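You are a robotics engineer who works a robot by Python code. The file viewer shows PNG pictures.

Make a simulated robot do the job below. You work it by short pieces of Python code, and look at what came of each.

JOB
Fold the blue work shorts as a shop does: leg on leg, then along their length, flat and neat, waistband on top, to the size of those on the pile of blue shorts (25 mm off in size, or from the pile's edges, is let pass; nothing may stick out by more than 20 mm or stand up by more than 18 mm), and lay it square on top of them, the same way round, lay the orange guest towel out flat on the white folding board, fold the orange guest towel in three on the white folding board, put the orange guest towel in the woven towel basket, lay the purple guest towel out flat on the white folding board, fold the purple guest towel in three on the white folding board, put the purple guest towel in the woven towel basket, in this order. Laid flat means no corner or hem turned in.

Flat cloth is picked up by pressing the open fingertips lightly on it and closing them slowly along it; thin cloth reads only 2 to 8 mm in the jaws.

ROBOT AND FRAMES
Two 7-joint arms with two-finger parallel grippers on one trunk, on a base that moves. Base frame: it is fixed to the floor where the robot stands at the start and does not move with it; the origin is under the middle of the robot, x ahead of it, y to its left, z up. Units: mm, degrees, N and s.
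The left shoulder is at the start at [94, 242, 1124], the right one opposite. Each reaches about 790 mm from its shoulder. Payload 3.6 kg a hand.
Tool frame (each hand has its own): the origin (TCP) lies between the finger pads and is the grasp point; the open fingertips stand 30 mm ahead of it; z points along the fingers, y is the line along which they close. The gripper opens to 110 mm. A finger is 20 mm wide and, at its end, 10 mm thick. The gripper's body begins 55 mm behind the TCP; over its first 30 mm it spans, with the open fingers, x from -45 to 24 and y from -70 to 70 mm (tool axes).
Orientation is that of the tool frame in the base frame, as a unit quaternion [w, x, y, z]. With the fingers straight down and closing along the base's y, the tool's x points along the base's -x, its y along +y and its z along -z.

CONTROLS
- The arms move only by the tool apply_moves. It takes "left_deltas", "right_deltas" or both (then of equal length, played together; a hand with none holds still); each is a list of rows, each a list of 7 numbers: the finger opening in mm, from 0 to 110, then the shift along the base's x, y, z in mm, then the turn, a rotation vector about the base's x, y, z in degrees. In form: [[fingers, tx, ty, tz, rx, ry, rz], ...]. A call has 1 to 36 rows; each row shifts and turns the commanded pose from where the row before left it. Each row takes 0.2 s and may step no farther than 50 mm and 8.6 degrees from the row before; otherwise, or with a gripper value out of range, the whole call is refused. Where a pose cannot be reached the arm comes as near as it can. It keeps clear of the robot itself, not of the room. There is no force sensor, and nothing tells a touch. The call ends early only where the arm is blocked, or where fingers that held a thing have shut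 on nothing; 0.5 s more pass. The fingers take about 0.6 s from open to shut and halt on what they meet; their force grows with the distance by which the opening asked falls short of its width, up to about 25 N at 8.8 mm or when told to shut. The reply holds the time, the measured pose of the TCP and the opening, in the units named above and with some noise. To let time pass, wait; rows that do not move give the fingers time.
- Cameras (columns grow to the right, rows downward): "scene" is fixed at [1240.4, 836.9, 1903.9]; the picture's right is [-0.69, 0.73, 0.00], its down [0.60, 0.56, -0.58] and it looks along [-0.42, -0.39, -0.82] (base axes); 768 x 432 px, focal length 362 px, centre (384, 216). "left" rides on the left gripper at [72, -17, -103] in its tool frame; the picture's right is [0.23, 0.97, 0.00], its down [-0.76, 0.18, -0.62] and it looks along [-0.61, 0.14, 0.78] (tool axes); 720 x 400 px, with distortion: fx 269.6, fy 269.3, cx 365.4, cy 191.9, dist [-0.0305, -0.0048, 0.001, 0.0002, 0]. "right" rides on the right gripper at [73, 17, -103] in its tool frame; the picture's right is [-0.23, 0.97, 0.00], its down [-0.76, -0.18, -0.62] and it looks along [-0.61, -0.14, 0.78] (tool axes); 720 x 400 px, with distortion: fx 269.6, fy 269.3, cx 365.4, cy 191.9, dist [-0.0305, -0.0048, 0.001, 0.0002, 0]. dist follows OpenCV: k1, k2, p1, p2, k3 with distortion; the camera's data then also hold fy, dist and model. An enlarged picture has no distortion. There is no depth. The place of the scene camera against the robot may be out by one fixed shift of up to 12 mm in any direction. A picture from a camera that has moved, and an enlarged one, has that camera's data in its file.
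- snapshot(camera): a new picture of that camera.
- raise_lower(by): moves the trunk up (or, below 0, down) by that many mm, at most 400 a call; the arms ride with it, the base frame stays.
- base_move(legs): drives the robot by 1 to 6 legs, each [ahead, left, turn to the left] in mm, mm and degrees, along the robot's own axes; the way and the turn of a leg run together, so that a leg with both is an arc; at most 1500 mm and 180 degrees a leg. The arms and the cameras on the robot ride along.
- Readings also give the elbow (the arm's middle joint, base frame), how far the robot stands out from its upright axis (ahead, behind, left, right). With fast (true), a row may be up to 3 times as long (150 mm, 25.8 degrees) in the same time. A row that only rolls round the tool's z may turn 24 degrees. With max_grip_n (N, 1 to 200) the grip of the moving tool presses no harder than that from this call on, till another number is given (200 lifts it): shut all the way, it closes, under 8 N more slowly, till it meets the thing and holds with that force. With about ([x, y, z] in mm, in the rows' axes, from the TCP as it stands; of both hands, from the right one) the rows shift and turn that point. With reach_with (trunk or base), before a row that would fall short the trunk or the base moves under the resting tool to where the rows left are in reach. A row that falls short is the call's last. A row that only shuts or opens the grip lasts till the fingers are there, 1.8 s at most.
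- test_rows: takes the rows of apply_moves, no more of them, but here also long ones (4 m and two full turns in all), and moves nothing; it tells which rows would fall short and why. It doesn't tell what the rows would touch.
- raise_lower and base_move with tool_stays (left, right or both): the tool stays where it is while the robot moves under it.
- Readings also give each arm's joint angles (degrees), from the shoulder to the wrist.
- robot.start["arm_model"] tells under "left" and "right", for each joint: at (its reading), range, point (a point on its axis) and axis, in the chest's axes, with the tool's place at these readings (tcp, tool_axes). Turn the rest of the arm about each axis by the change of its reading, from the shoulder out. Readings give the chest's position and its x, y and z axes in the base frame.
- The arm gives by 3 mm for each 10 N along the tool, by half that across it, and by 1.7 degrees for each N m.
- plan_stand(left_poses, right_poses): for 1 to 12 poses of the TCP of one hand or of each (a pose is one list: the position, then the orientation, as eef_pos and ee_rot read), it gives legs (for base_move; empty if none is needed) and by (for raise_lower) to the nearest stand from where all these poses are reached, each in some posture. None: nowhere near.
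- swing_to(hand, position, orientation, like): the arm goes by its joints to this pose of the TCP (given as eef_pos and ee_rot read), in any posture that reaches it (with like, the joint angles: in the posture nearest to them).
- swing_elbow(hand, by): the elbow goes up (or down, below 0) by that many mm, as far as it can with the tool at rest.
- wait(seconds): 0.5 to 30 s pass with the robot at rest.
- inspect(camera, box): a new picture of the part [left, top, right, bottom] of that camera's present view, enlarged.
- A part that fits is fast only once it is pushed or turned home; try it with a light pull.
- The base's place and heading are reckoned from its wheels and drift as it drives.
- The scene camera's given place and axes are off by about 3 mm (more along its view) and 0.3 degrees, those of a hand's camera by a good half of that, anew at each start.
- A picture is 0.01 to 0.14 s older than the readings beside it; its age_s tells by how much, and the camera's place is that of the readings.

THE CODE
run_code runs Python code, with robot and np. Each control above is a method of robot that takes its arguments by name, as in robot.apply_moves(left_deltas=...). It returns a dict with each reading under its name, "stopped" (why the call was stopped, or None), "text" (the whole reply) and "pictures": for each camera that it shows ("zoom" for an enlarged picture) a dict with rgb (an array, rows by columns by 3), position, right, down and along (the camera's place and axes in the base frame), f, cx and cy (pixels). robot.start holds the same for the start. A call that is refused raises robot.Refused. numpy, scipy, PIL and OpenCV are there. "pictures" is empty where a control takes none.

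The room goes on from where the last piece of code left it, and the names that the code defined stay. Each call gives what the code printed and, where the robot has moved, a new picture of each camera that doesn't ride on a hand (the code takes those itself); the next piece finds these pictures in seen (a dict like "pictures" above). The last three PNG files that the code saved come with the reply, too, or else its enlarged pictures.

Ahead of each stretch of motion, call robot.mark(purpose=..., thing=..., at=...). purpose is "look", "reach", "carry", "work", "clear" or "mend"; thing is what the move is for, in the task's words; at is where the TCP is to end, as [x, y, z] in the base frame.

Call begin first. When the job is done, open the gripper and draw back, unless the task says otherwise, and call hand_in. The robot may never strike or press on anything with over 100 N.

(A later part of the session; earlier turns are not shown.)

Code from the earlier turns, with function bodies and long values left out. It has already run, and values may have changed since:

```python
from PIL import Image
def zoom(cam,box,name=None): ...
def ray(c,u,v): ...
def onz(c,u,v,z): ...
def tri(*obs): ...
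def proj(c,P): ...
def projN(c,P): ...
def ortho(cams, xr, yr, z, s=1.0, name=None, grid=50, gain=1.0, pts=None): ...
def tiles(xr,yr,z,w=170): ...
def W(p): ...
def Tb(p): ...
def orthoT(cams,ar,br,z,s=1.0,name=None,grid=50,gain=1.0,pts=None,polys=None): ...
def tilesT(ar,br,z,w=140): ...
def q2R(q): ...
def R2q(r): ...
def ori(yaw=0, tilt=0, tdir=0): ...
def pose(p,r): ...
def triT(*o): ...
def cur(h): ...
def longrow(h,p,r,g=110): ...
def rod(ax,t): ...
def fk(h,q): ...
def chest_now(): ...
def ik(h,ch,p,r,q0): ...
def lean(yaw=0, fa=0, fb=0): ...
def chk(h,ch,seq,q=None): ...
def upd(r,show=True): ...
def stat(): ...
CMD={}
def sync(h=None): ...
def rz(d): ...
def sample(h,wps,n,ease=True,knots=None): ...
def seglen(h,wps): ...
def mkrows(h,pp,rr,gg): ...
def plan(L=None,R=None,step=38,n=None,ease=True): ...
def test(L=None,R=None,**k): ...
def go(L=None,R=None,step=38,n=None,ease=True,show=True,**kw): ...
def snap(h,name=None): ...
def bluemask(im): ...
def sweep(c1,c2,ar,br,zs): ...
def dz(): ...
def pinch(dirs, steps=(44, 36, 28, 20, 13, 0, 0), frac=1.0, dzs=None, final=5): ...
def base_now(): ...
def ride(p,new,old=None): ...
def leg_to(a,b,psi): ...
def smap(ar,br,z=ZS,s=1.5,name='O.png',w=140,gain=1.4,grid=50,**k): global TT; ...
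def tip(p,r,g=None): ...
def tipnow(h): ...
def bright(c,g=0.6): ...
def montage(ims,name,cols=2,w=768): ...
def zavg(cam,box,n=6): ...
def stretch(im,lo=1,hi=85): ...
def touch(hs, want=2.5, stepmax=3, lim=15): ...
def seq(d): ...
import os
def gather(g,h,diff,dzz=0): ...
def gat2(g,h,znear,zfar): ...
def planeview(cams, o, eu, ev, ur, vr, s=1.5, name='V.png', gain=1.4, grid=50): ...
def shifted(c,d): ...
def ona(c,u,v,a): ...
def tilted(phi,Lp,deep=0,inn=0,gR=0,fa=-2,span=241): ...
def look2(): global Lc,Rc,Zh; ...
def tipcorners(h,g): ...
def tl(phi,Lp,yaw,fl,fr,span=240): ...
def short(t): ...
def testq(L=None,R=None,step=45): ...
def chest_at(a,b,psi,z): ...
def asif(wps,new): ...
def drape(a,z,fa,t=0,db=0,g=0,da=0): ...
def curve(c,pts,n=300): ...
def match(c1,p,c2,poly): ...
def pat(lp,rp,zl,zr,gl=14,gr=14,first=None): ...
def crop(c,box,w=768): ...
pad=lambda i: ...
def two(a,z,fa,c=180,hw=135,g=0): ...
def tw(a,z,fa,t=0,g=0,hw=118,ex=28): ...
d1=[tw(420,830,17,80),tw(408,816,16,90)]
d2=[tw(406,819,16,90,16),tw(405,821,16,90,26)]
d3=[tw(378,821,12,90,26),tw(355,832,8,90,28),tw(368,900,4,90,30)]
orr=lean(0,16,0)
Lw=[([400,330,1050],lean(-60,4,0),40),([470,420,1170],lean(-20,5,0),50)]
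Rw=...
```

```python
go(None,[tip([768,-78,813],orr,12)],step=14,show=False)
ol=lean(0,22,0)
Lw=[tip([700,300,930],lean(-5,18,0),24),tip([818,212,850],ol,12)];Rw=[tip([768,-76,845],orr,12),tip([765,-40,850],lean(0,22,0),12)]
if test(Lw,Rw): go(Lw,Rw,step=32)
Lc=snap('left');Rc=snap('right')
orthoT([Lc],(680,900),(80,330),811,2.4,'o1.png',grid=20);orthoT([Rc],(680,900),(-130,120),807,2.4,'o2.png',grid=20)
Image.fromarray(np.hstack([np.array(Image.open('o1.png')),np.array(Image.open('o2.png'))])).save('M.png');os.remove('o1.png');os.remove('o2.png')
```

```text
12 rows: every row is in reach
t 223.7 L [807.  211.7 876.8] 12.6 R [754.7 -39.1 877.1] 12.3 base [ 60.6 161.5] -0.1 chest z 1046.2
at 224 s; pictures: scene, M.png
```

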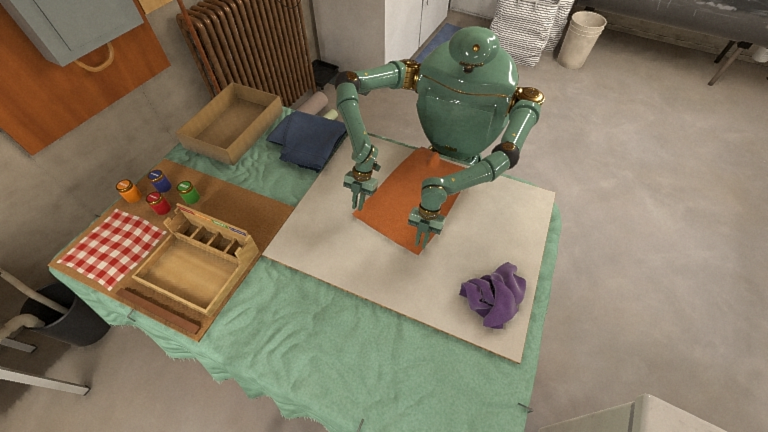

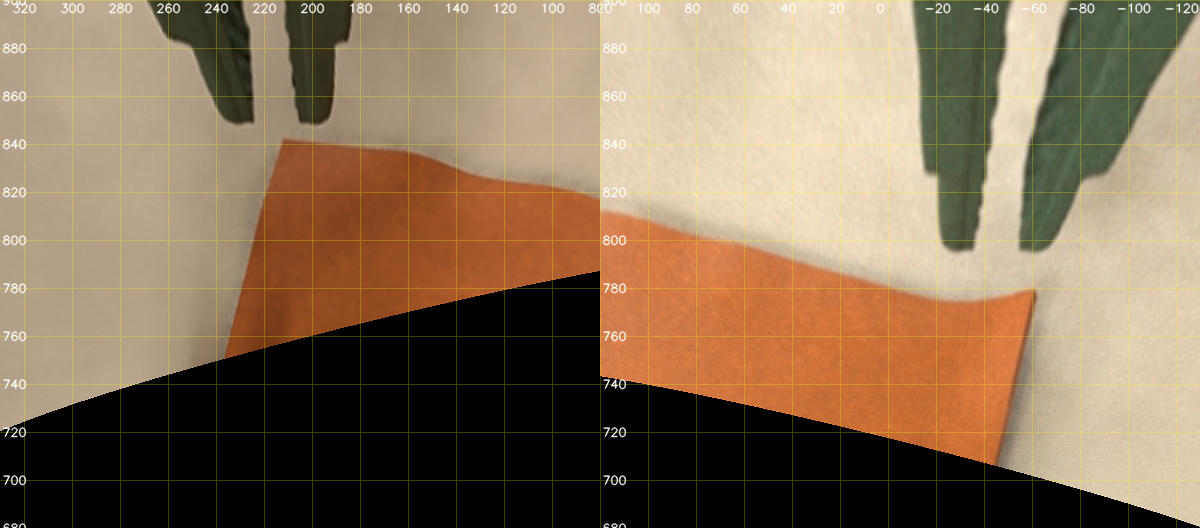

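```python
orr=lean(0,22,0)
go([tip([826,195,816],ol,12)],[tip([762,-38,810],orr,12)],step=14);print(dz())
touch(['left','right'],want=1.6,stepmax=2,lim=10)
pl=CMD['left'][0].copy();pr=CMD['right'][0].copy()
Lw=[(pl+[6,50,0],)];Rw=[(pr+[70,43,0.5],)]
if test(Lw,Rw,step=12):
    go(Lw,Rw,step=12);print(dz())
    smap((300,950),(-150,400),z=796,s=1.4,gain=1.1,w=160);montage([bright(snap('left'),.9),bright(snap('right'),.9)],'M.png')
```

```text
t 224.7 L [815.  196.1 844.7] 12.3 R [751.5 -37.3 836.7] 12.3 base [ 60.6 161.5] -0.1 chest z 1046.4
{'l': [0.3, 1.1, 0.9], 'r': [0.7, 0.7, -1.1]}
{'l': [0.2, 0.9, 2.7], 'r': [0.7, 0.7, -0.0]}
{'l': [0.4, 0.6, 1.7], 'r': [0.8, 0.4, 1.3]}
t 226.0 L [815.2 195.6 844.6] 12.3 R [751.6 -37.6 835.1] 12.3 base [ 60.6 161.5] -0.1 chest z 1046.3
7 rows: every row is in reach
t 227.8 L [820.8 242.1 844.6] 11.8 R [819.8   4.6 834.8] 12.3 base [ 60.6 161.5] -0.1 chest z 1046.5
{'l': [0.1, -2.9, 1.7], 'r': [-1.0, -0.4, 0.5]}
at 228 s; pictures: scene, O.png, M.png
```

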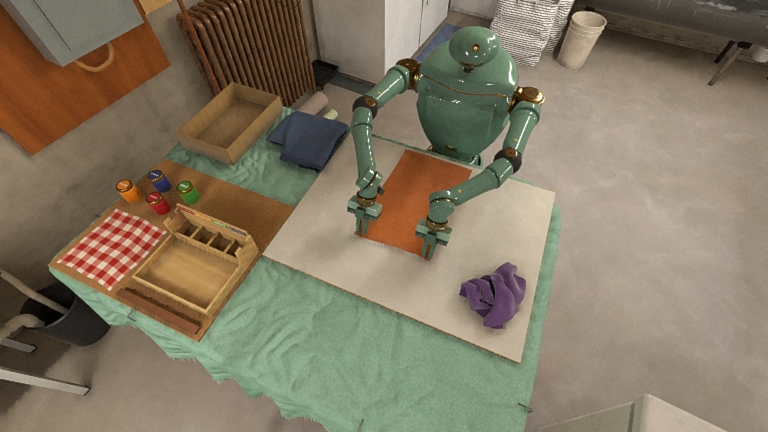

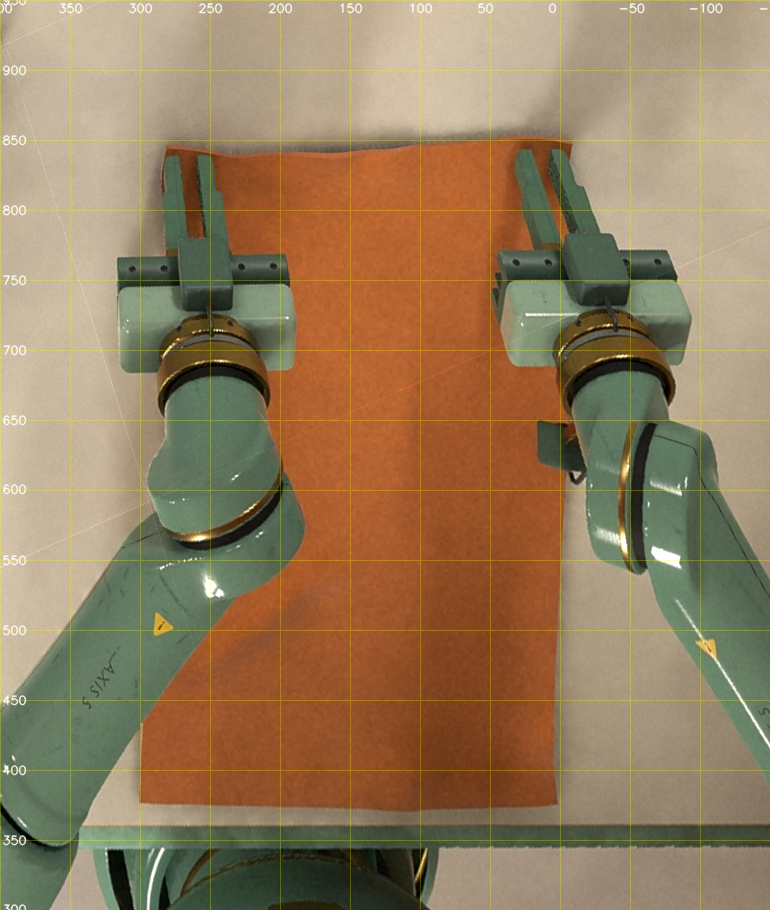

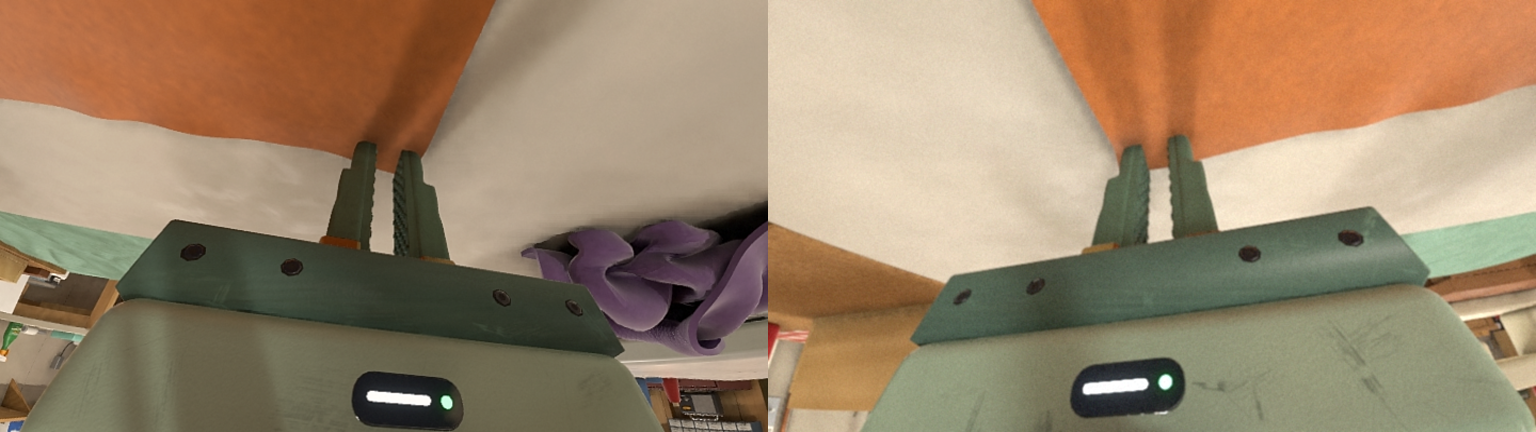

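```python
pl=CMD['left'][0].copy();pr=CMD['right'][0].copy()
go([(pl+[2,9,0],)],[(pr+[0,0,0],)],n=2,show=False)
robot.mark(purpose='clear',thing='orange guest towel',at=[float(v) for v in W([800,0,925])])
go([(pl+[2,9,25],None,20),(pl+[-20,5,95],None,42)],[(pr+[0,0,25],None,20),(pr+[-22,-2,100],None,42)],step=28)
upd(robot.wait(seconds=2))
smap((300,950),(-150,400),z=796,s=1.4,gain=1.1,w=160);Lc=snap('left');Rc=snap('right');zoom('scene',[340,135,490,275],'Z.png')
orthoT([Lc],(680,900),(100,350),813,2.4,'o1.png',grid=20);orthoT([Rc],(680,900),(-100,150),807,2.4,'o2.png',grid=20)
Image.fromarray(np.hstack([np.array(Image.open('o1.png')),np.array(Image.open('o2.png'))])).save('M.png');os.remove('o1.png');os.remove('o2.png')
```

```text
t 229.9 L [801.8 249.4 937.2] 41.7 R [800.3   3.  933.4] 42.3 base [ 60.6 161.5] -0.1 chest z 1046.0
t 231.9 L [801.8 249.8 937.3] 41.7 R [800.2   3.2 933.2] 42.3 base [ 60.6 161.5] -0.1 chest z 1046.1
at 232 s; pictures: scene, O.png, Z.png, M.png
```

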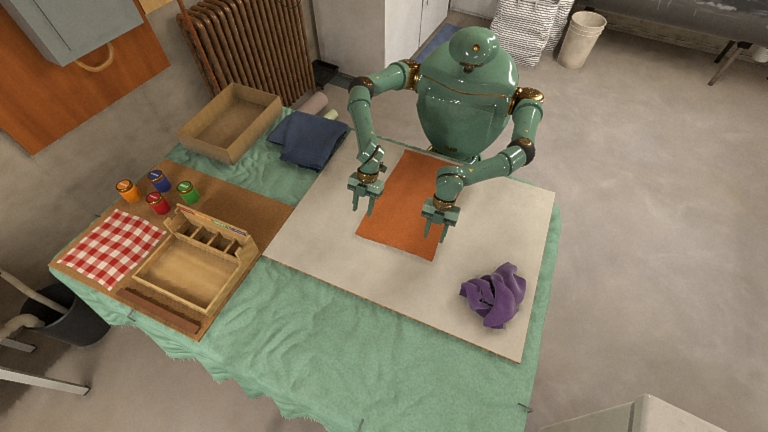

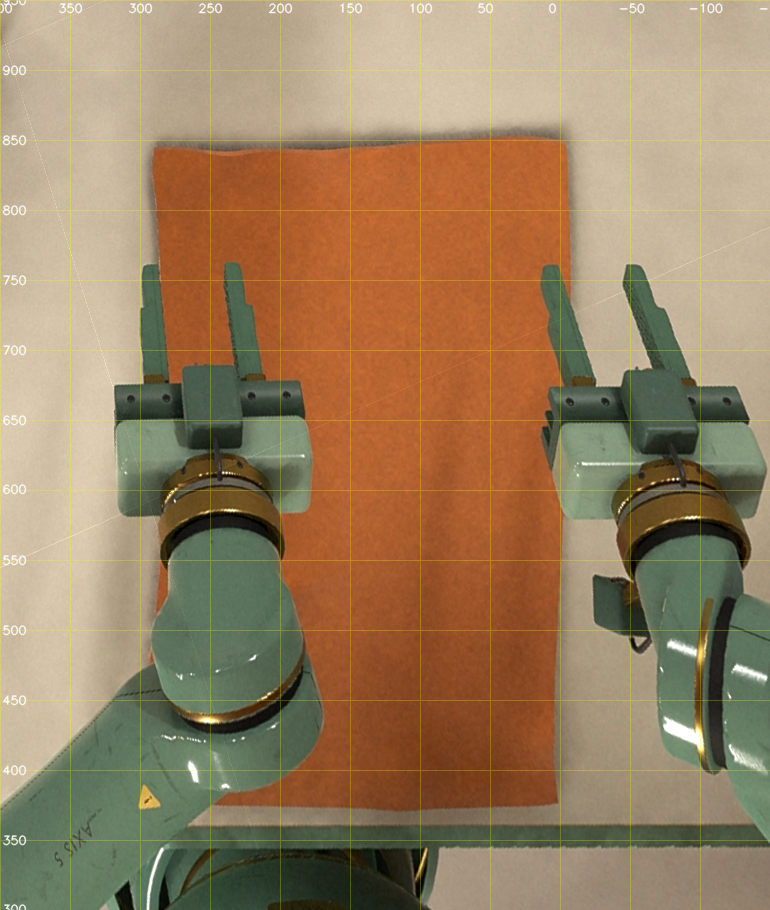

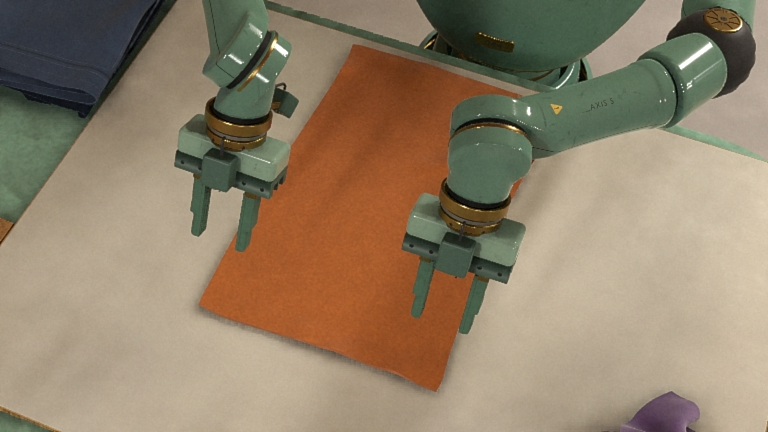

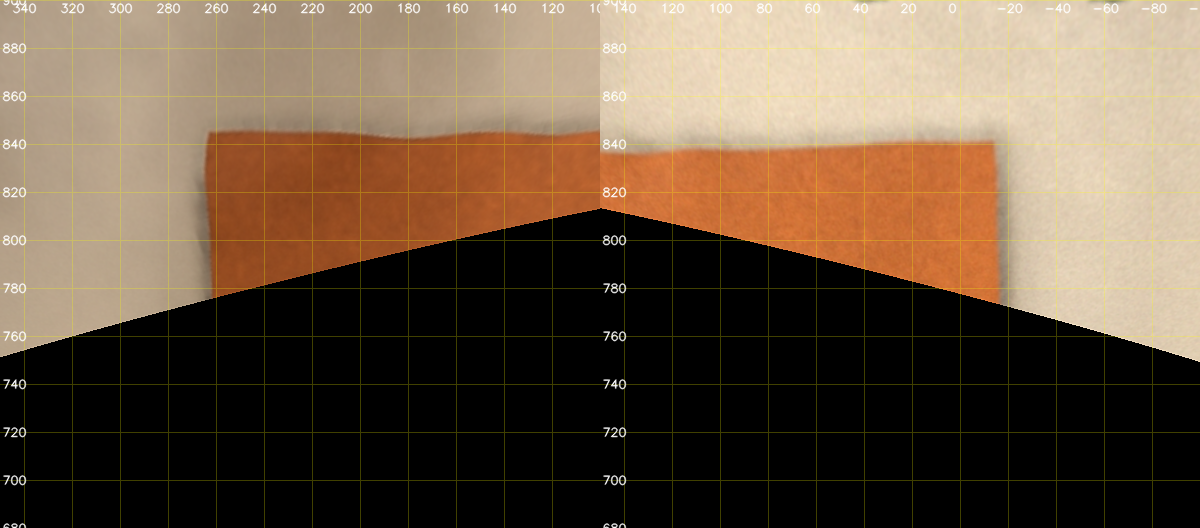

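```python
robot.mark(purpose='reach',thing='orange guest towel',at=[float(v) for v in W([816,3,833])])
def sidepinch(aL,bL,zL,aR,bR,zR,fa,g=40,roll=3.5,want=1.8,final=6,hover=None):
    # bL,bR: the outer pads; the inner fingers stay put while closing
    def P(gg,zo=0,rl=roll):
        gi=max(gg,final)
        return tip([aL,bL-g+gi/2,zL+zo],lean(0,fa,-rl),gg),tip([aR,bR+g-gi/2,zR+zo],lean(0,fa,rl),gg)
    a,b=P(g,22),P(g,0)
    assert test([a[0],b[0]],[a[1],b[1]])
    go([a[0],b[0]],[a[1],b[1]],step=22,show=False);print(dz())
    touch(['left','right'],want=want,stepmax=2,lim=10)
    ol_=CMD['left'][0][2]-b[0][0][2];or_=CMD['right'][0][2]-b[1][0][2]
    gs=[x for x in np.arange(g-7,12,-7)]+[0,0];w=[P(x) for x in gs]
    seq({'left':[(x[0][0]+[0,0,ol_],x[0][1],x[0][2]) for x in w],'right':[(x[1][0]+[0,0,or_],x[1][1],x[1][2]) for x in w]});print(dz(),ol_,or_)
sidepinch(832,266,814,828,-17,804.5,22)
montage([bright(snap('left'),.9),bright(snap('right'),.9)],'M.png');print(tipnow('left'),tipnow('right'))
```

```text
3 rows: every row is in reach
{'l': [0.4, 1.0, 2.9], 'r': [0.5, 0.2, 2.6]}
{'l': [0.3, 0.9, 1.9], 'r': [0.6, 0.3, 2.6]}
t 233.8 L [821.1 248.6 844.8] 39.2 R [817.3   1.6 834.9] 39.5 base [ 60.6 161.5] -0.1 chest z 1047.0
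t 235.4 L [821.4 231.7 845. ] 4.2 R [817.6  17.6 834.6] 4.2 base [ 60.6 161.5] -0.1 chest z 1047.0
{'l': [0.6, 1.0, 2.1], 'r': [0.8, -0.7, 2.3]} 1.1363659066591936 0.0
[832.8 230.1 817.3] [829.   19.2 806.9]
at 235 s; pictures: scene, M.png
```

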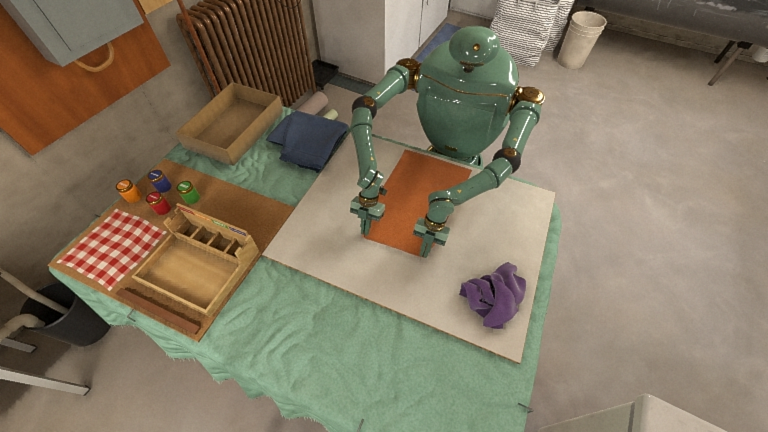

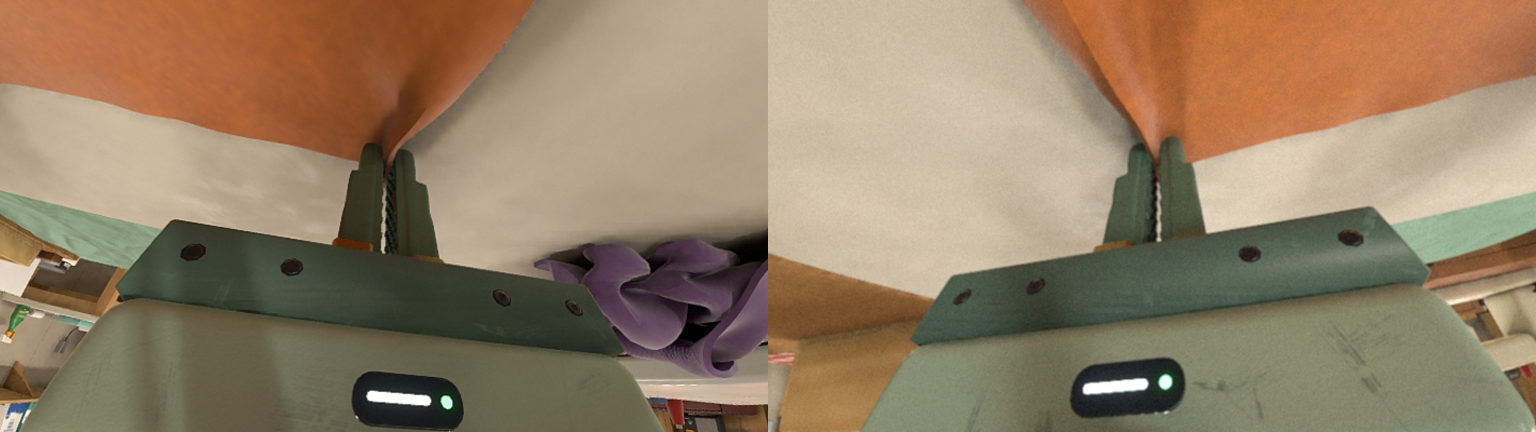

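```python
robot.mark(purpose='work',thing='orange guest towel',at=[float(v) for v in W([565,18,850])])
def fp(a,h,fa,g=0,out=0): return tip([a,229.5+out,815+h],lean(0,fa,-3),g),tip([a-7,20.5-out,806+h],lean(0,fa,3),g)
d=[fp(815,45,20),fp(765,105,18),fp(700,135,22),fp(640,100,30),fp(598,48,36),fp(582,24,38)]
if test([x[0] for x in d],[x[1] for x in d],step=22):
    go([x[0] for x in d],[x[1] for x in d],step=22)
    smap((300,800),(-100,400),z=800,s=1.6,gain=1.1,w=140);montage([bright(snap('left'),.9),bright(snap('right'),.9)],'M.png');zoom('scene',[360,135,490,245],'Z.png')
```

```text
18 rows: every row is in reach
t 239.4 L [564.  230.1 862.1] 4.2 R [556.7  19.5 852.8] 4.2 base [ 60.6 161.5] -0.1 chest z 1045.9
at 239 s; pictures: scene, O.png, M.png, Z.png
```

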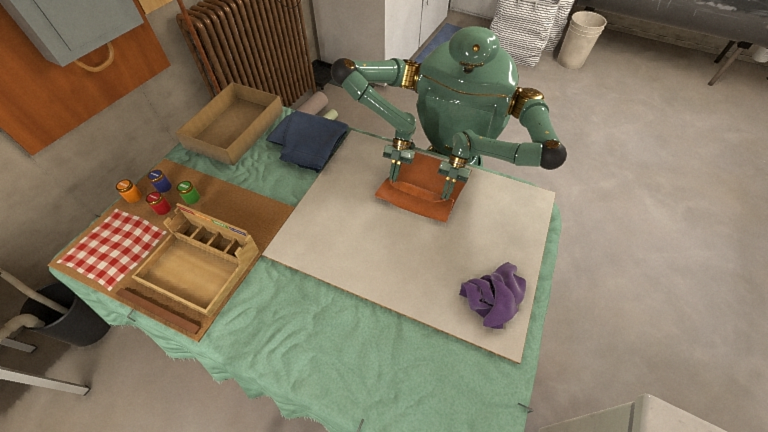

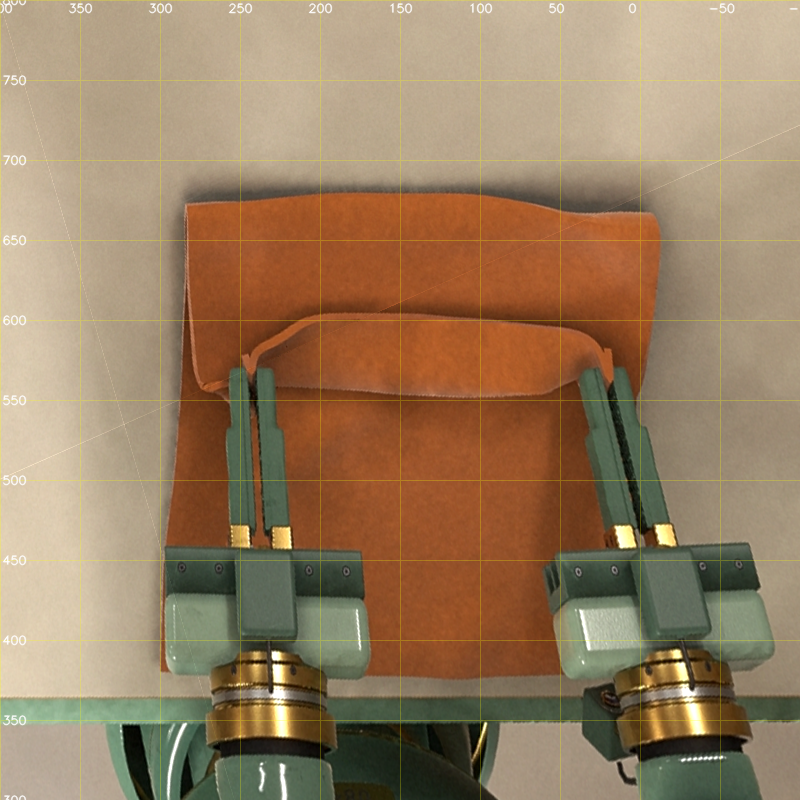

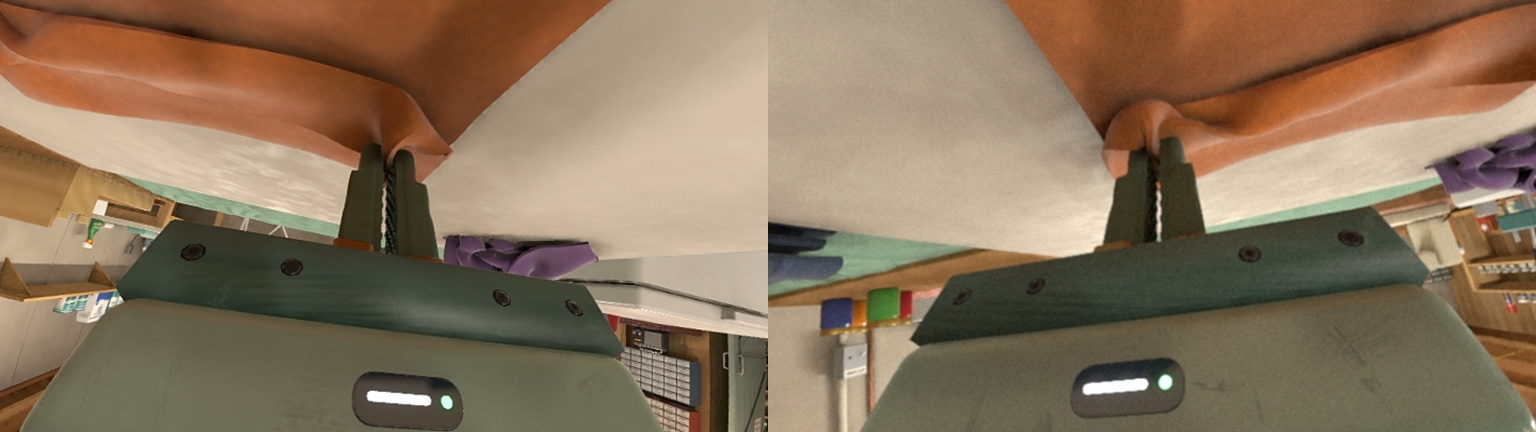

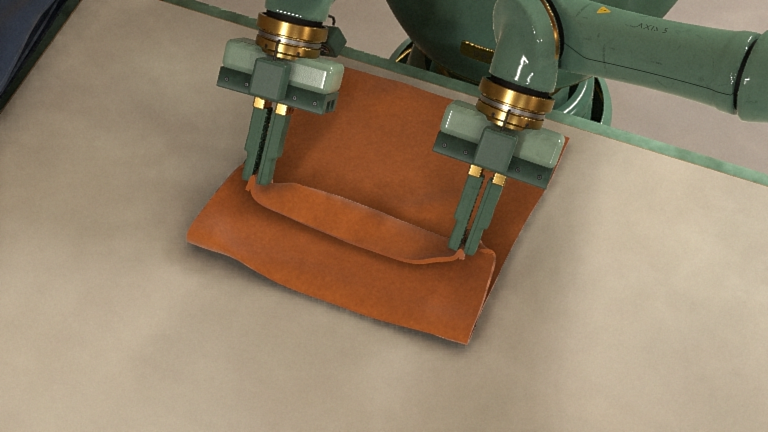

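```python
robot.mark(purpose='mend',thing='orange guest towel',at=[float(v) for v in W([565,6,850])])
d=[fp(620,85,36,0,4),fp(672,128,36,0,9),fp(722,116,36,0,13)]
d2=[fp(660,88,42,0,14),fp(612,42,46,0,15),fp(588,20,47,0,15)]
if test([x[0] for x in d+d2],[x[1] for x in d+d2],step=22):
    go([x[0] for x in d],[x[1] for x in d],step=24);Z1=zoom('scene',[360,135,490,245])
    robot.mark(purpose='work',thing='orange guest towel',at=[float(v) for v in W([565,6,850])])
    go([x[0] for x in d2],[x[1] for x in d2],step=20)
    smap((300,800),(-100,400),z=800,s=1.6,gain=1.1,w=140);montage([bright(snap('left'),.9),bright(snap('right'),.9),Z1['rgb'],zoom('scene',[360,135,490,245])['rgb']],'M.png')
```

```text
17 rows: right hand would fall short: row 16, 17 (row 16: joint 3, 5 at its end (1 is at the shoulder); short by 6.0 mm and 0.0 degrees; another posture of the arm reaches the last pose; with reach_with the robot looks for a place from which the rows are in reach)
at 239 s; pictures: scene
```

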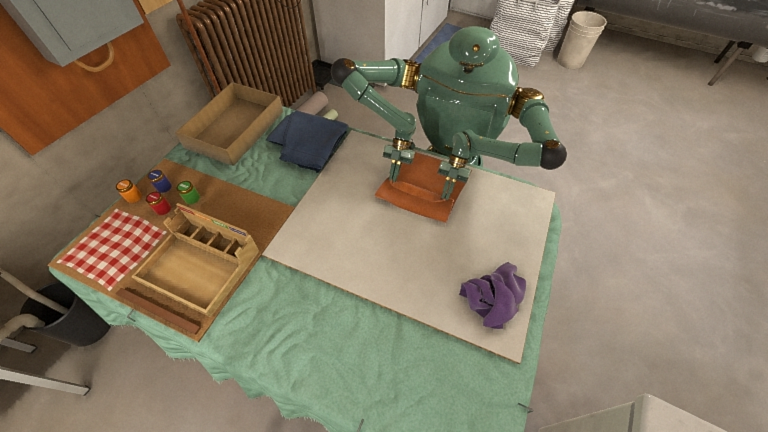

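```python
d2=[fp(660,88,39,0,14),fp(612,42,40,0,15),fp(590,20,40,0,15)]
if test([x[0] for x in d+d2],[x[1] for x in d+d2],step=22):
    go([x[0] for x in d],[x[1] for x in d],step=24);Z1=zoom('scene',[360,135,490,245])
    robot.mark(purpose='work',thing='orange guest towel',at=[float(v) for v in W([565,6,850])])
    go([x[0] for x in d2],[x[1] for x in d2],step=20)
    smap((300,800),(-100,400),z=800,s=1.6,gain=1.1,w=140);montage([bright(snap('left'),.9),bright(snap('right'),.9),Z1['rgb'],zoom('scene',[360,135,490,245])['rgb']],'M.png')
```

```text
17 rows: every row is in reach
t 241.7 L [704.6 240.4 955.5] 4.2 R [698.1   9.8 946.8] 4.5 base [ 60.6 161.5] -0.1 chest z 1045.9
t 244.2 L [571.2 242.  858.3] 4.2 R [565.    8.1 849.4] 4.8 base [ 60.6 161.5] -0.1 chest z 1046.8
at 244 s; pictures: scene, O.png, M.png
```

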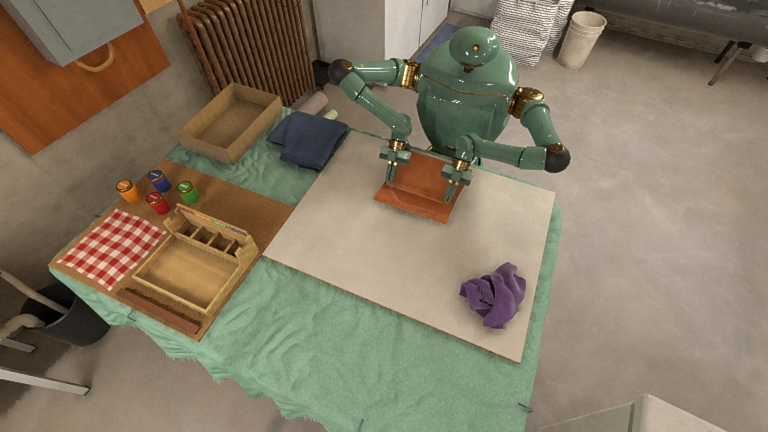

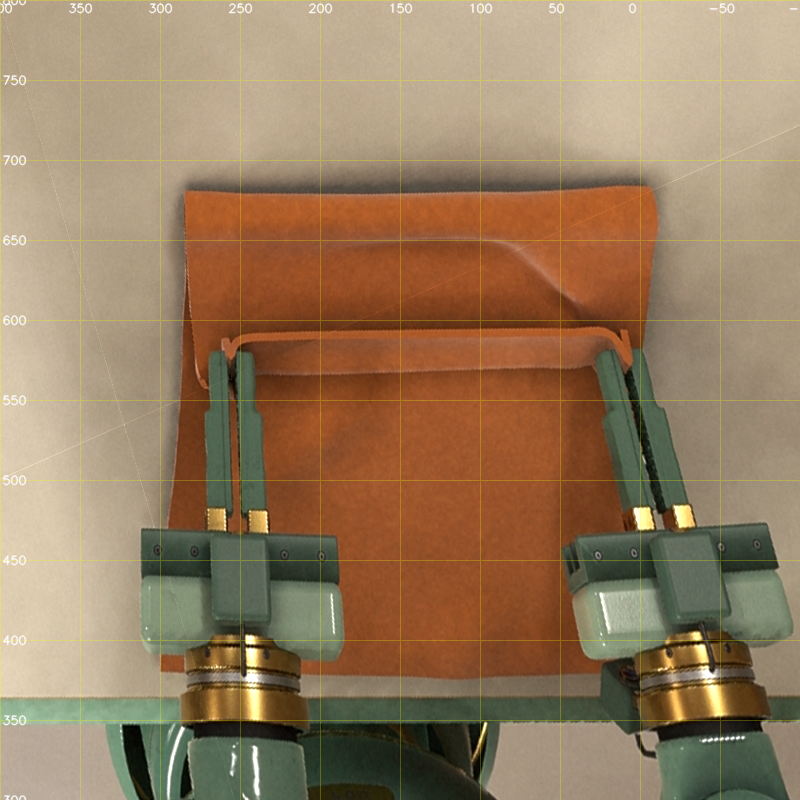

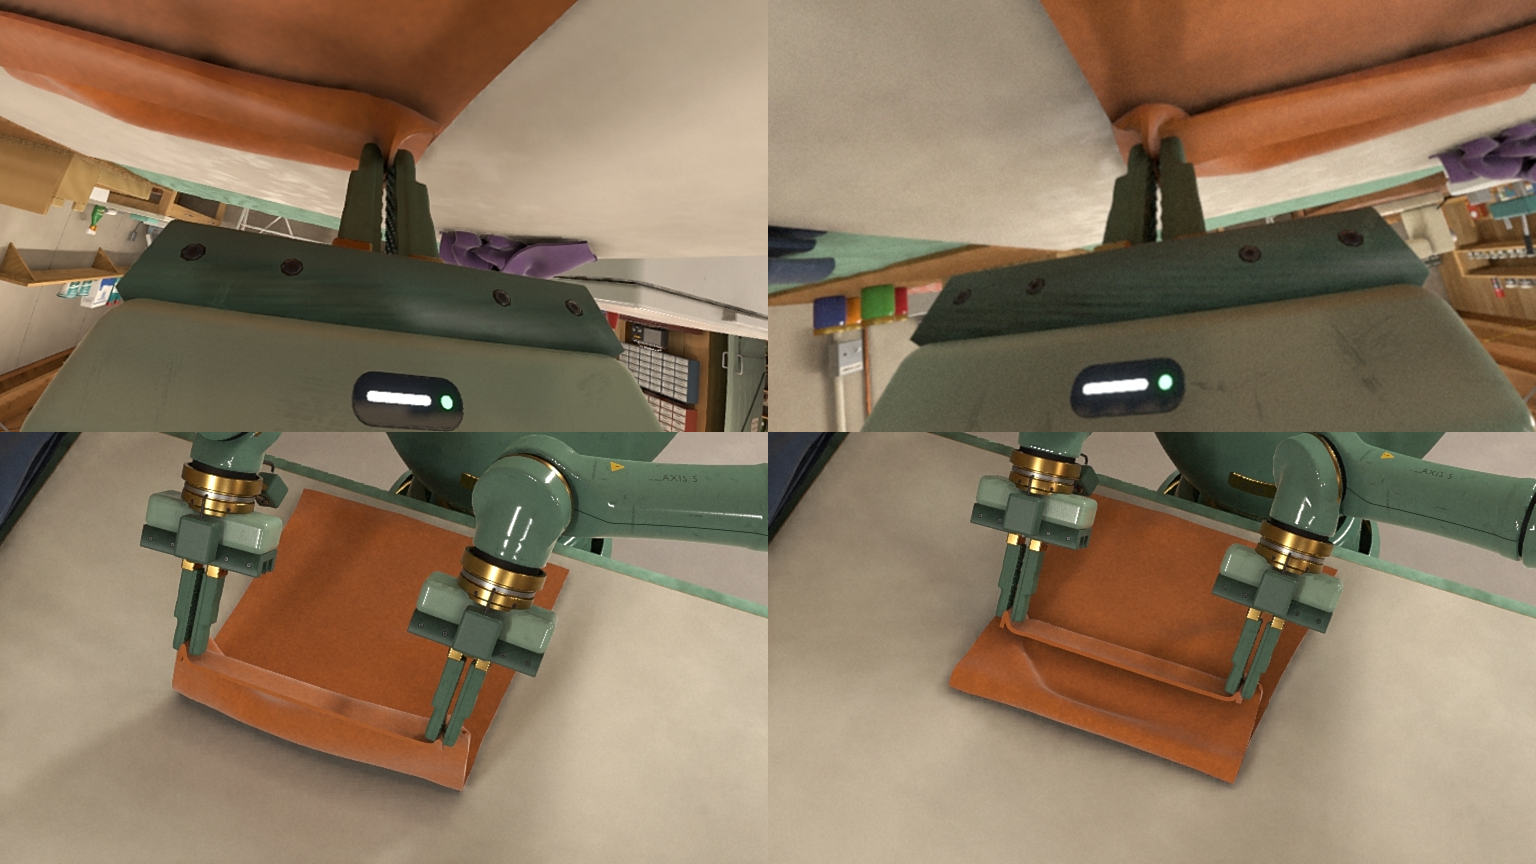

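```python
d0=[fp(588,20,40,14,13),fp(586,21,40,26,17),fp(580,22,40,34,20)]
seq({'left':[x[0] for x in d0],'right':[x[1] for x in d0]})
robot.mark(purpose='reach',thing='orange guest towel',at=[float(v) for v in W([385,10,833])])
d=[fp(550,34,36,36,22),fp(505,70,22,40,22),fp(450,100,5,40,22)]
if test([x[0] for x in d],[x[1] for x in d],step=25):
    go([x[0] for x in d],[x[1] for x in d],step=25)
    smap((300,800),(-100,400),z=800,s=1.6,gain=1.1,w=140);Lc=snap('left');Rc=snap('right');montage([bright(Lc,.9),bright(Rc,.9),zoom('scene',[360,135,490,245])['rgb']],'M.png')
```

```text
t 245.3 L [561.2 249.8 859.5] 34.2 R [555.2  -0.6 850.1] 33.6 base [ 60.6 161.5] -0.1 chest z 1046.8
9 rows: right hand would fall short: row 2 (row 2: joint 4 at its end (1 is at the shoulder); short by 16.0 mm and 2.0 degrees; another posture of the arm reaches the last pose; with reach_with the robot looks for a place from which the rows are in reach)
at 245 s; pictures: scene
```

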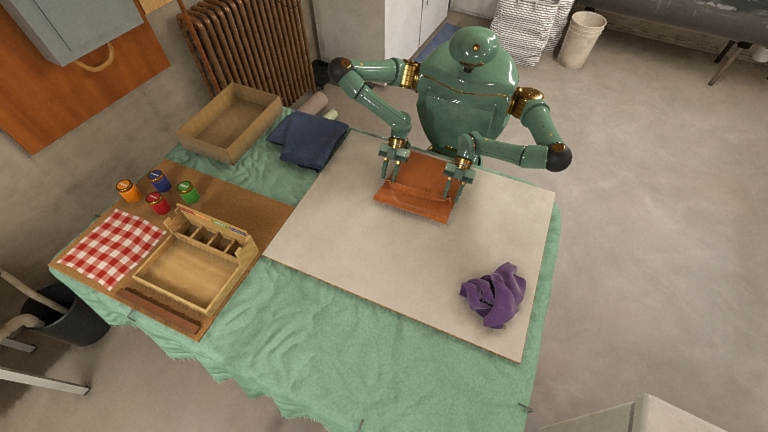

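```python
d=[fp(556,40,28,36,22),fp(520,80,12,40,22),fp(470,105,0,40,22)]
if test([x[0] for x in d],[x[1] for x in d],step=25):
    go([x[0] for x in d],[x[1] for x in d],step=25)
    smap((300,800),(-100,400),z=800,s=1.6,gain=1.1,w=140);Lc=snap('left');Rc=snap('right');montage([bright(Lc,.9),bright(Rc,.9),zoom('scene',[360,135,490,245])['rgb']],'M.png')
```

```text
10 rows: every row is in reach
t 247.8 L [470.9 252.4 949.1] 40.3 R [463.2  -2.6 940.2] 39.8 base [ 60.6 161.5] -0.1 chest z 1047.0
at 248 s; pictures: scene, O.png, M.png
```

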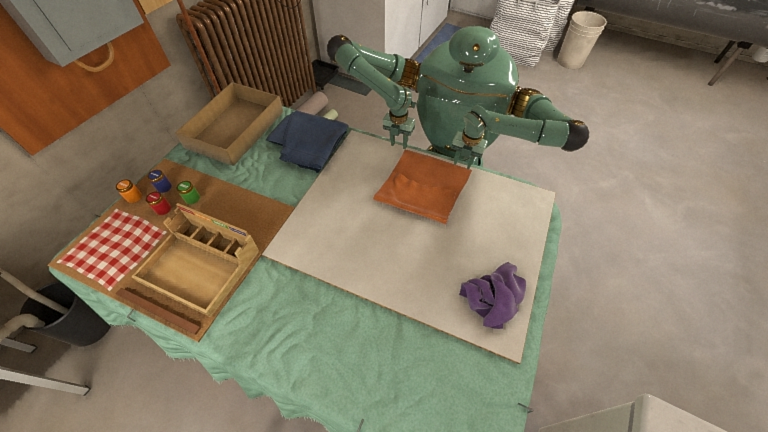

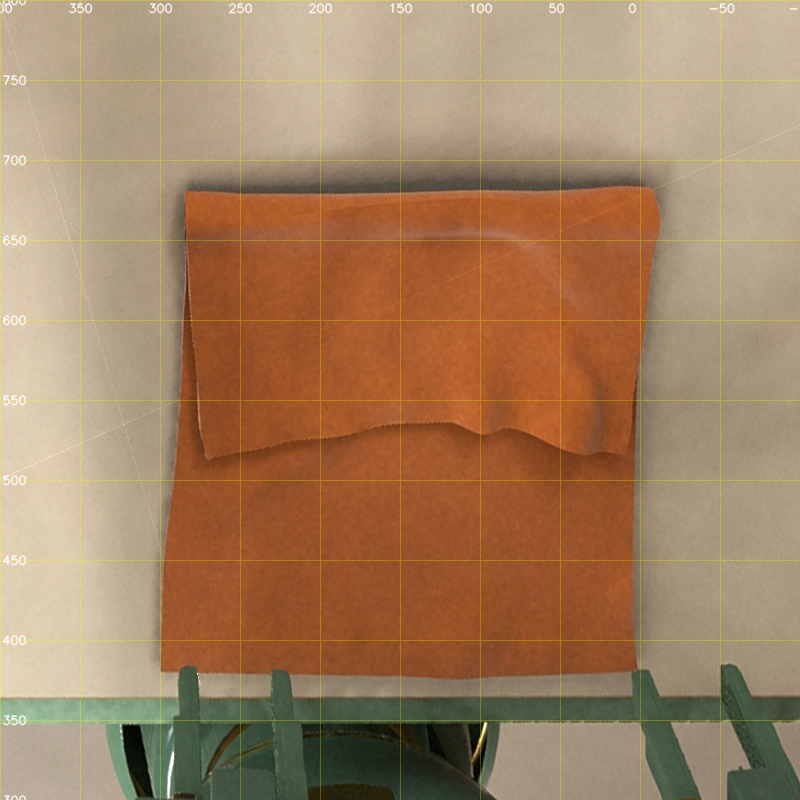

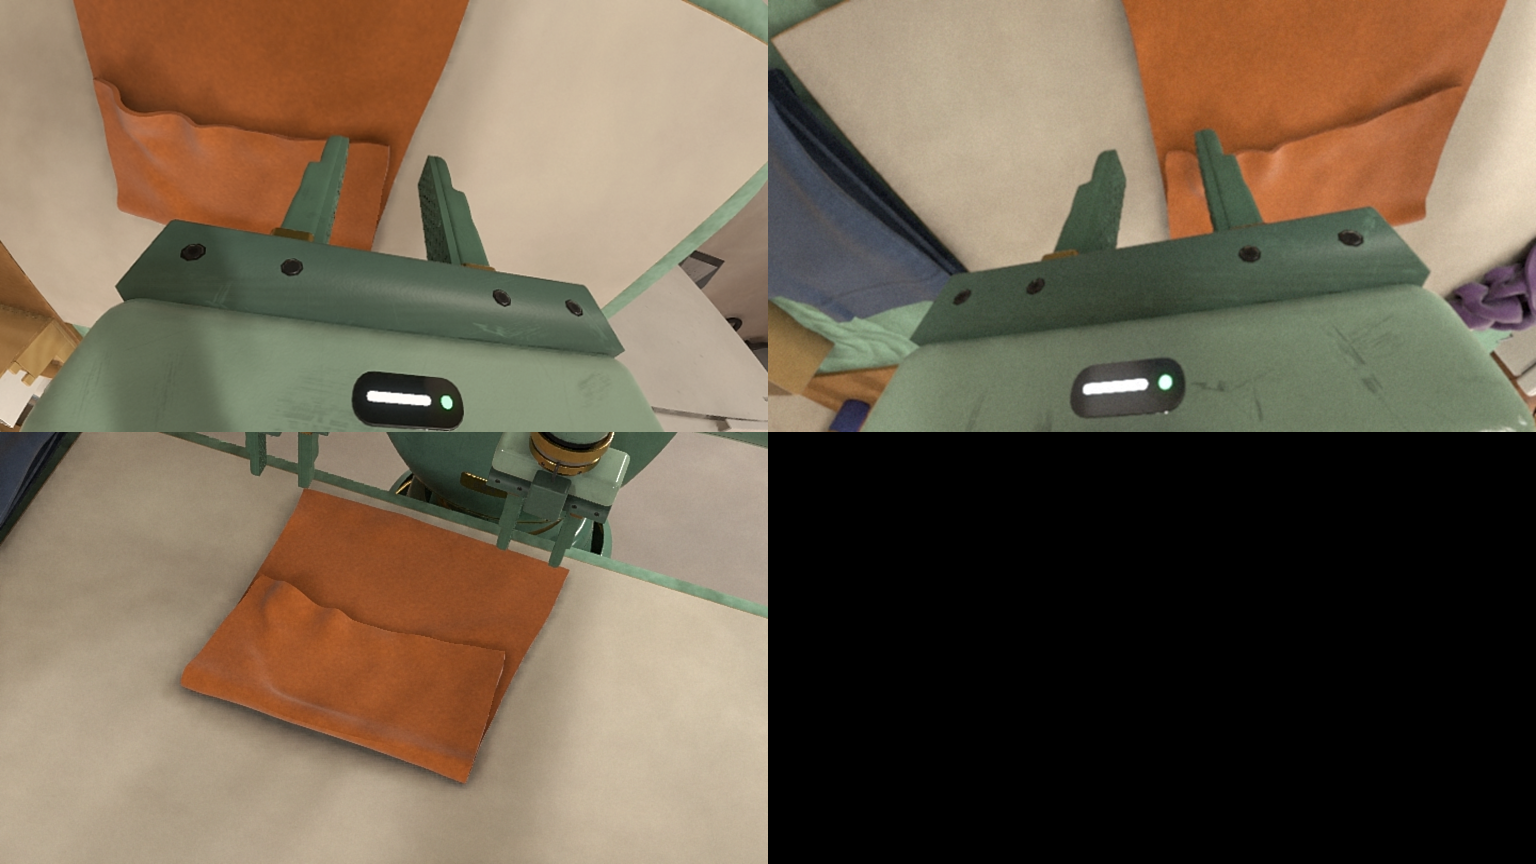

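```python
robot.mark(purpose='work',thing='orange guest towel',at=[float(v) for v in W([535,-5,840])])
o0=lean(0,0,0)
a=orthoT([Lc],(400,720),(100,330),817,2.2,'o1.png',grid=20);orthoT([Rc],(400,720),(-80,150),811,2.2,'o2.png',grid=20)
Image.fromarray(np.hstack([np.array(Image.open('o1.png')),np.array(Image.open('o2.png'))])).save('M.png');os.remove('o1.png');os.remove('o2.png')
def orangemask(im):
    im=im.astype(float);return (im[...,0]>1.55*im[...,1])&(im[...,0]>2.2*im[...,2])&(im[...,0]>60)
def edges(c,z,a,br,mask=orangemask):
    m=mask(orthoT([c],(a-2,a+2),br,z,2,grid=0)).mean(0)>0.5;i=np.where(m)[0];return br[1]-i[0]/2,br[1]-i[-1]/2
for a in (440,460,490): print(a,'L',edges(Lc,813,a,(-50,330)),'R',edges(Rc,807,a,(-60,330)),'S',[round(x) for x in (lambda m:(400-np.where(m)[0][0]/2,400-np.where(m)[0][-1]/2))(orangemask(orthoT(TT,(a-2,a+2),(-100,400),796,2,grid=0)).mean(0)>.5)])
```

```text
440 L (np.float64(279.5), np.float64(84.0)) R (np.float64(210.5), np.float64(-5.0)) S [298, 4]
460 L (np.float64(277.0), np.float64(-5.5)) R (np.float64(276.5), np.float64(-6.0)) S [296, 4]
490 L (np.float64(272.5), np.float64(-7.0)) R (np.float64(272.5), np.float64(-7.5)) S [292, 3]
at 248 s; pictures: M.png
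```

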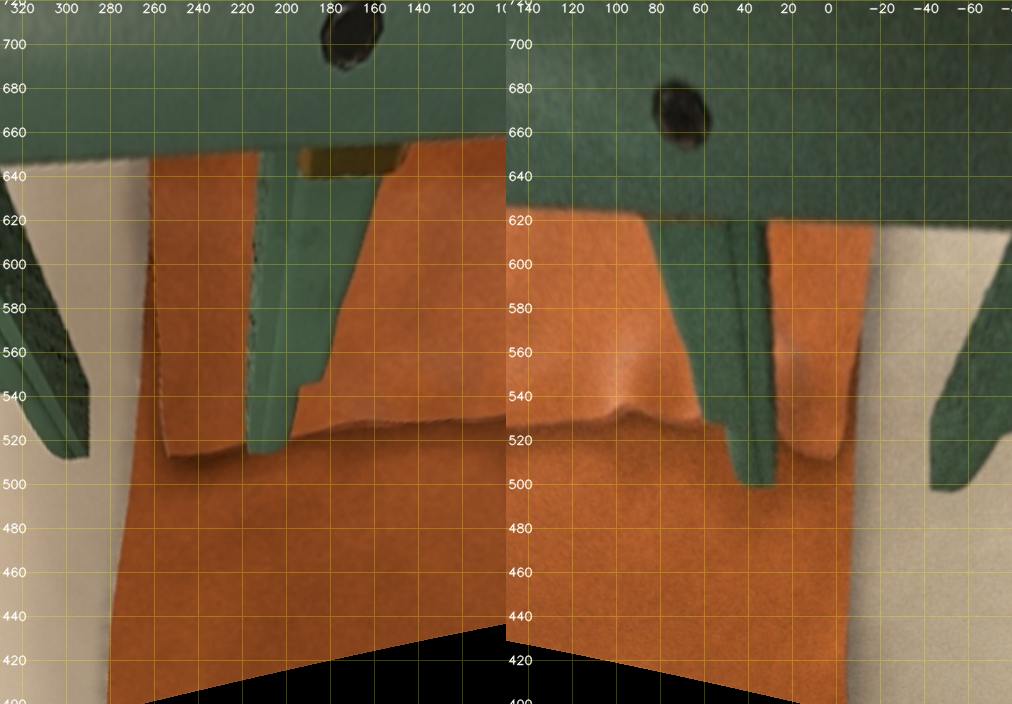

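```python
go([tip([524,242,850],o0,4),tip([526,242,818],o0,0)],[tip([522,10,844],o0,4),tip([524,10,810],o0,0)],step=22,show=False);print(dz())
touch(['left','right'],want=1.3,stepmax=2,lim=10)
pl=CMD['left'][0].copy();pr=CMD['right'][0].copy()
go([(pl+[11,15,0],)],[(pr+[12,-14,0],)],n=4);print(dz())
robot.mark(purpose='reach',thing='orange guest towel',at=[float(v) for v in W([385,14,833])])
Lw=[(pl+[11,15,28],None,10),tip([450,260,880],o0,34),tip([400,262,860],o0,40)];Rw=[(pr+[12,-14,28],None,10),tip([446,8,872],o0,34),tip([396,13,852],o0,40)]
if test(Lw,Rw): go(Lw,Rw,step=28)
smap((300,800),(-100,400),z=800,s=1.6,gain=1.1,w=140);Lc=snap('left');Rc=snap('right')
orthoT([Lc],(330,560),(160,330),813,3,'o1.png',grid=20);orthoT([Rc],(330,560),(-60,110),807,3,'o2.png',grid=20)
Image.fromarray(np.hstack([np.array(Image.open('o1.png')),np.array(Image.open('o2.png'))])).save('M.png');os.remove('o1.png');os.remove('o2.png')
```

```text
{'l': [0.7, -0.8, -1.1], 'r': [0.3, 0.6, -0.1]}
{'l': [0.5, -0.8, -0.7], 'r': [0.5, 0.7, 0.3]}
{'l': [0.5, -0.7, -0.6], 'r': [0.6, 0.6, 1.7]}
{'l': [0.9, -0.4, 0.7], 'r': [0.6, 0.6, 1.8]}
{'l': [0.4, -0.5, 1.3], 'r': [0.5, 0.7, 1.8]}
t 251.3 L [526.4 241.5 841.3] 0.0 R [524.5  10.7 837.8] 0.0 base [ 60.6 161.5] -0.1 chest z 1047.1
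t 252.6 L [536.3 255.1 841.9] 0.0 R [535.1  -3.3 837.8] 0.0 base [ 60.6 161.4] -0.1 chest z 1046.7
{'l': [-0.7, -1.9, 1.9], 'r': [-0.9, 0.7, 1.8]}
6 rows: right hand would fall short: row 6 (row 6: joint 4 at its end (1 is at the shoulder); short by 17.0 mm and 0.0 degrees; the last pose is in reach with the trunk moved by 50.0 mm; with reach_with the robot looks for a place from which the rows are in reach)
at 253 s; pictures: scene, O.png, M.png
```

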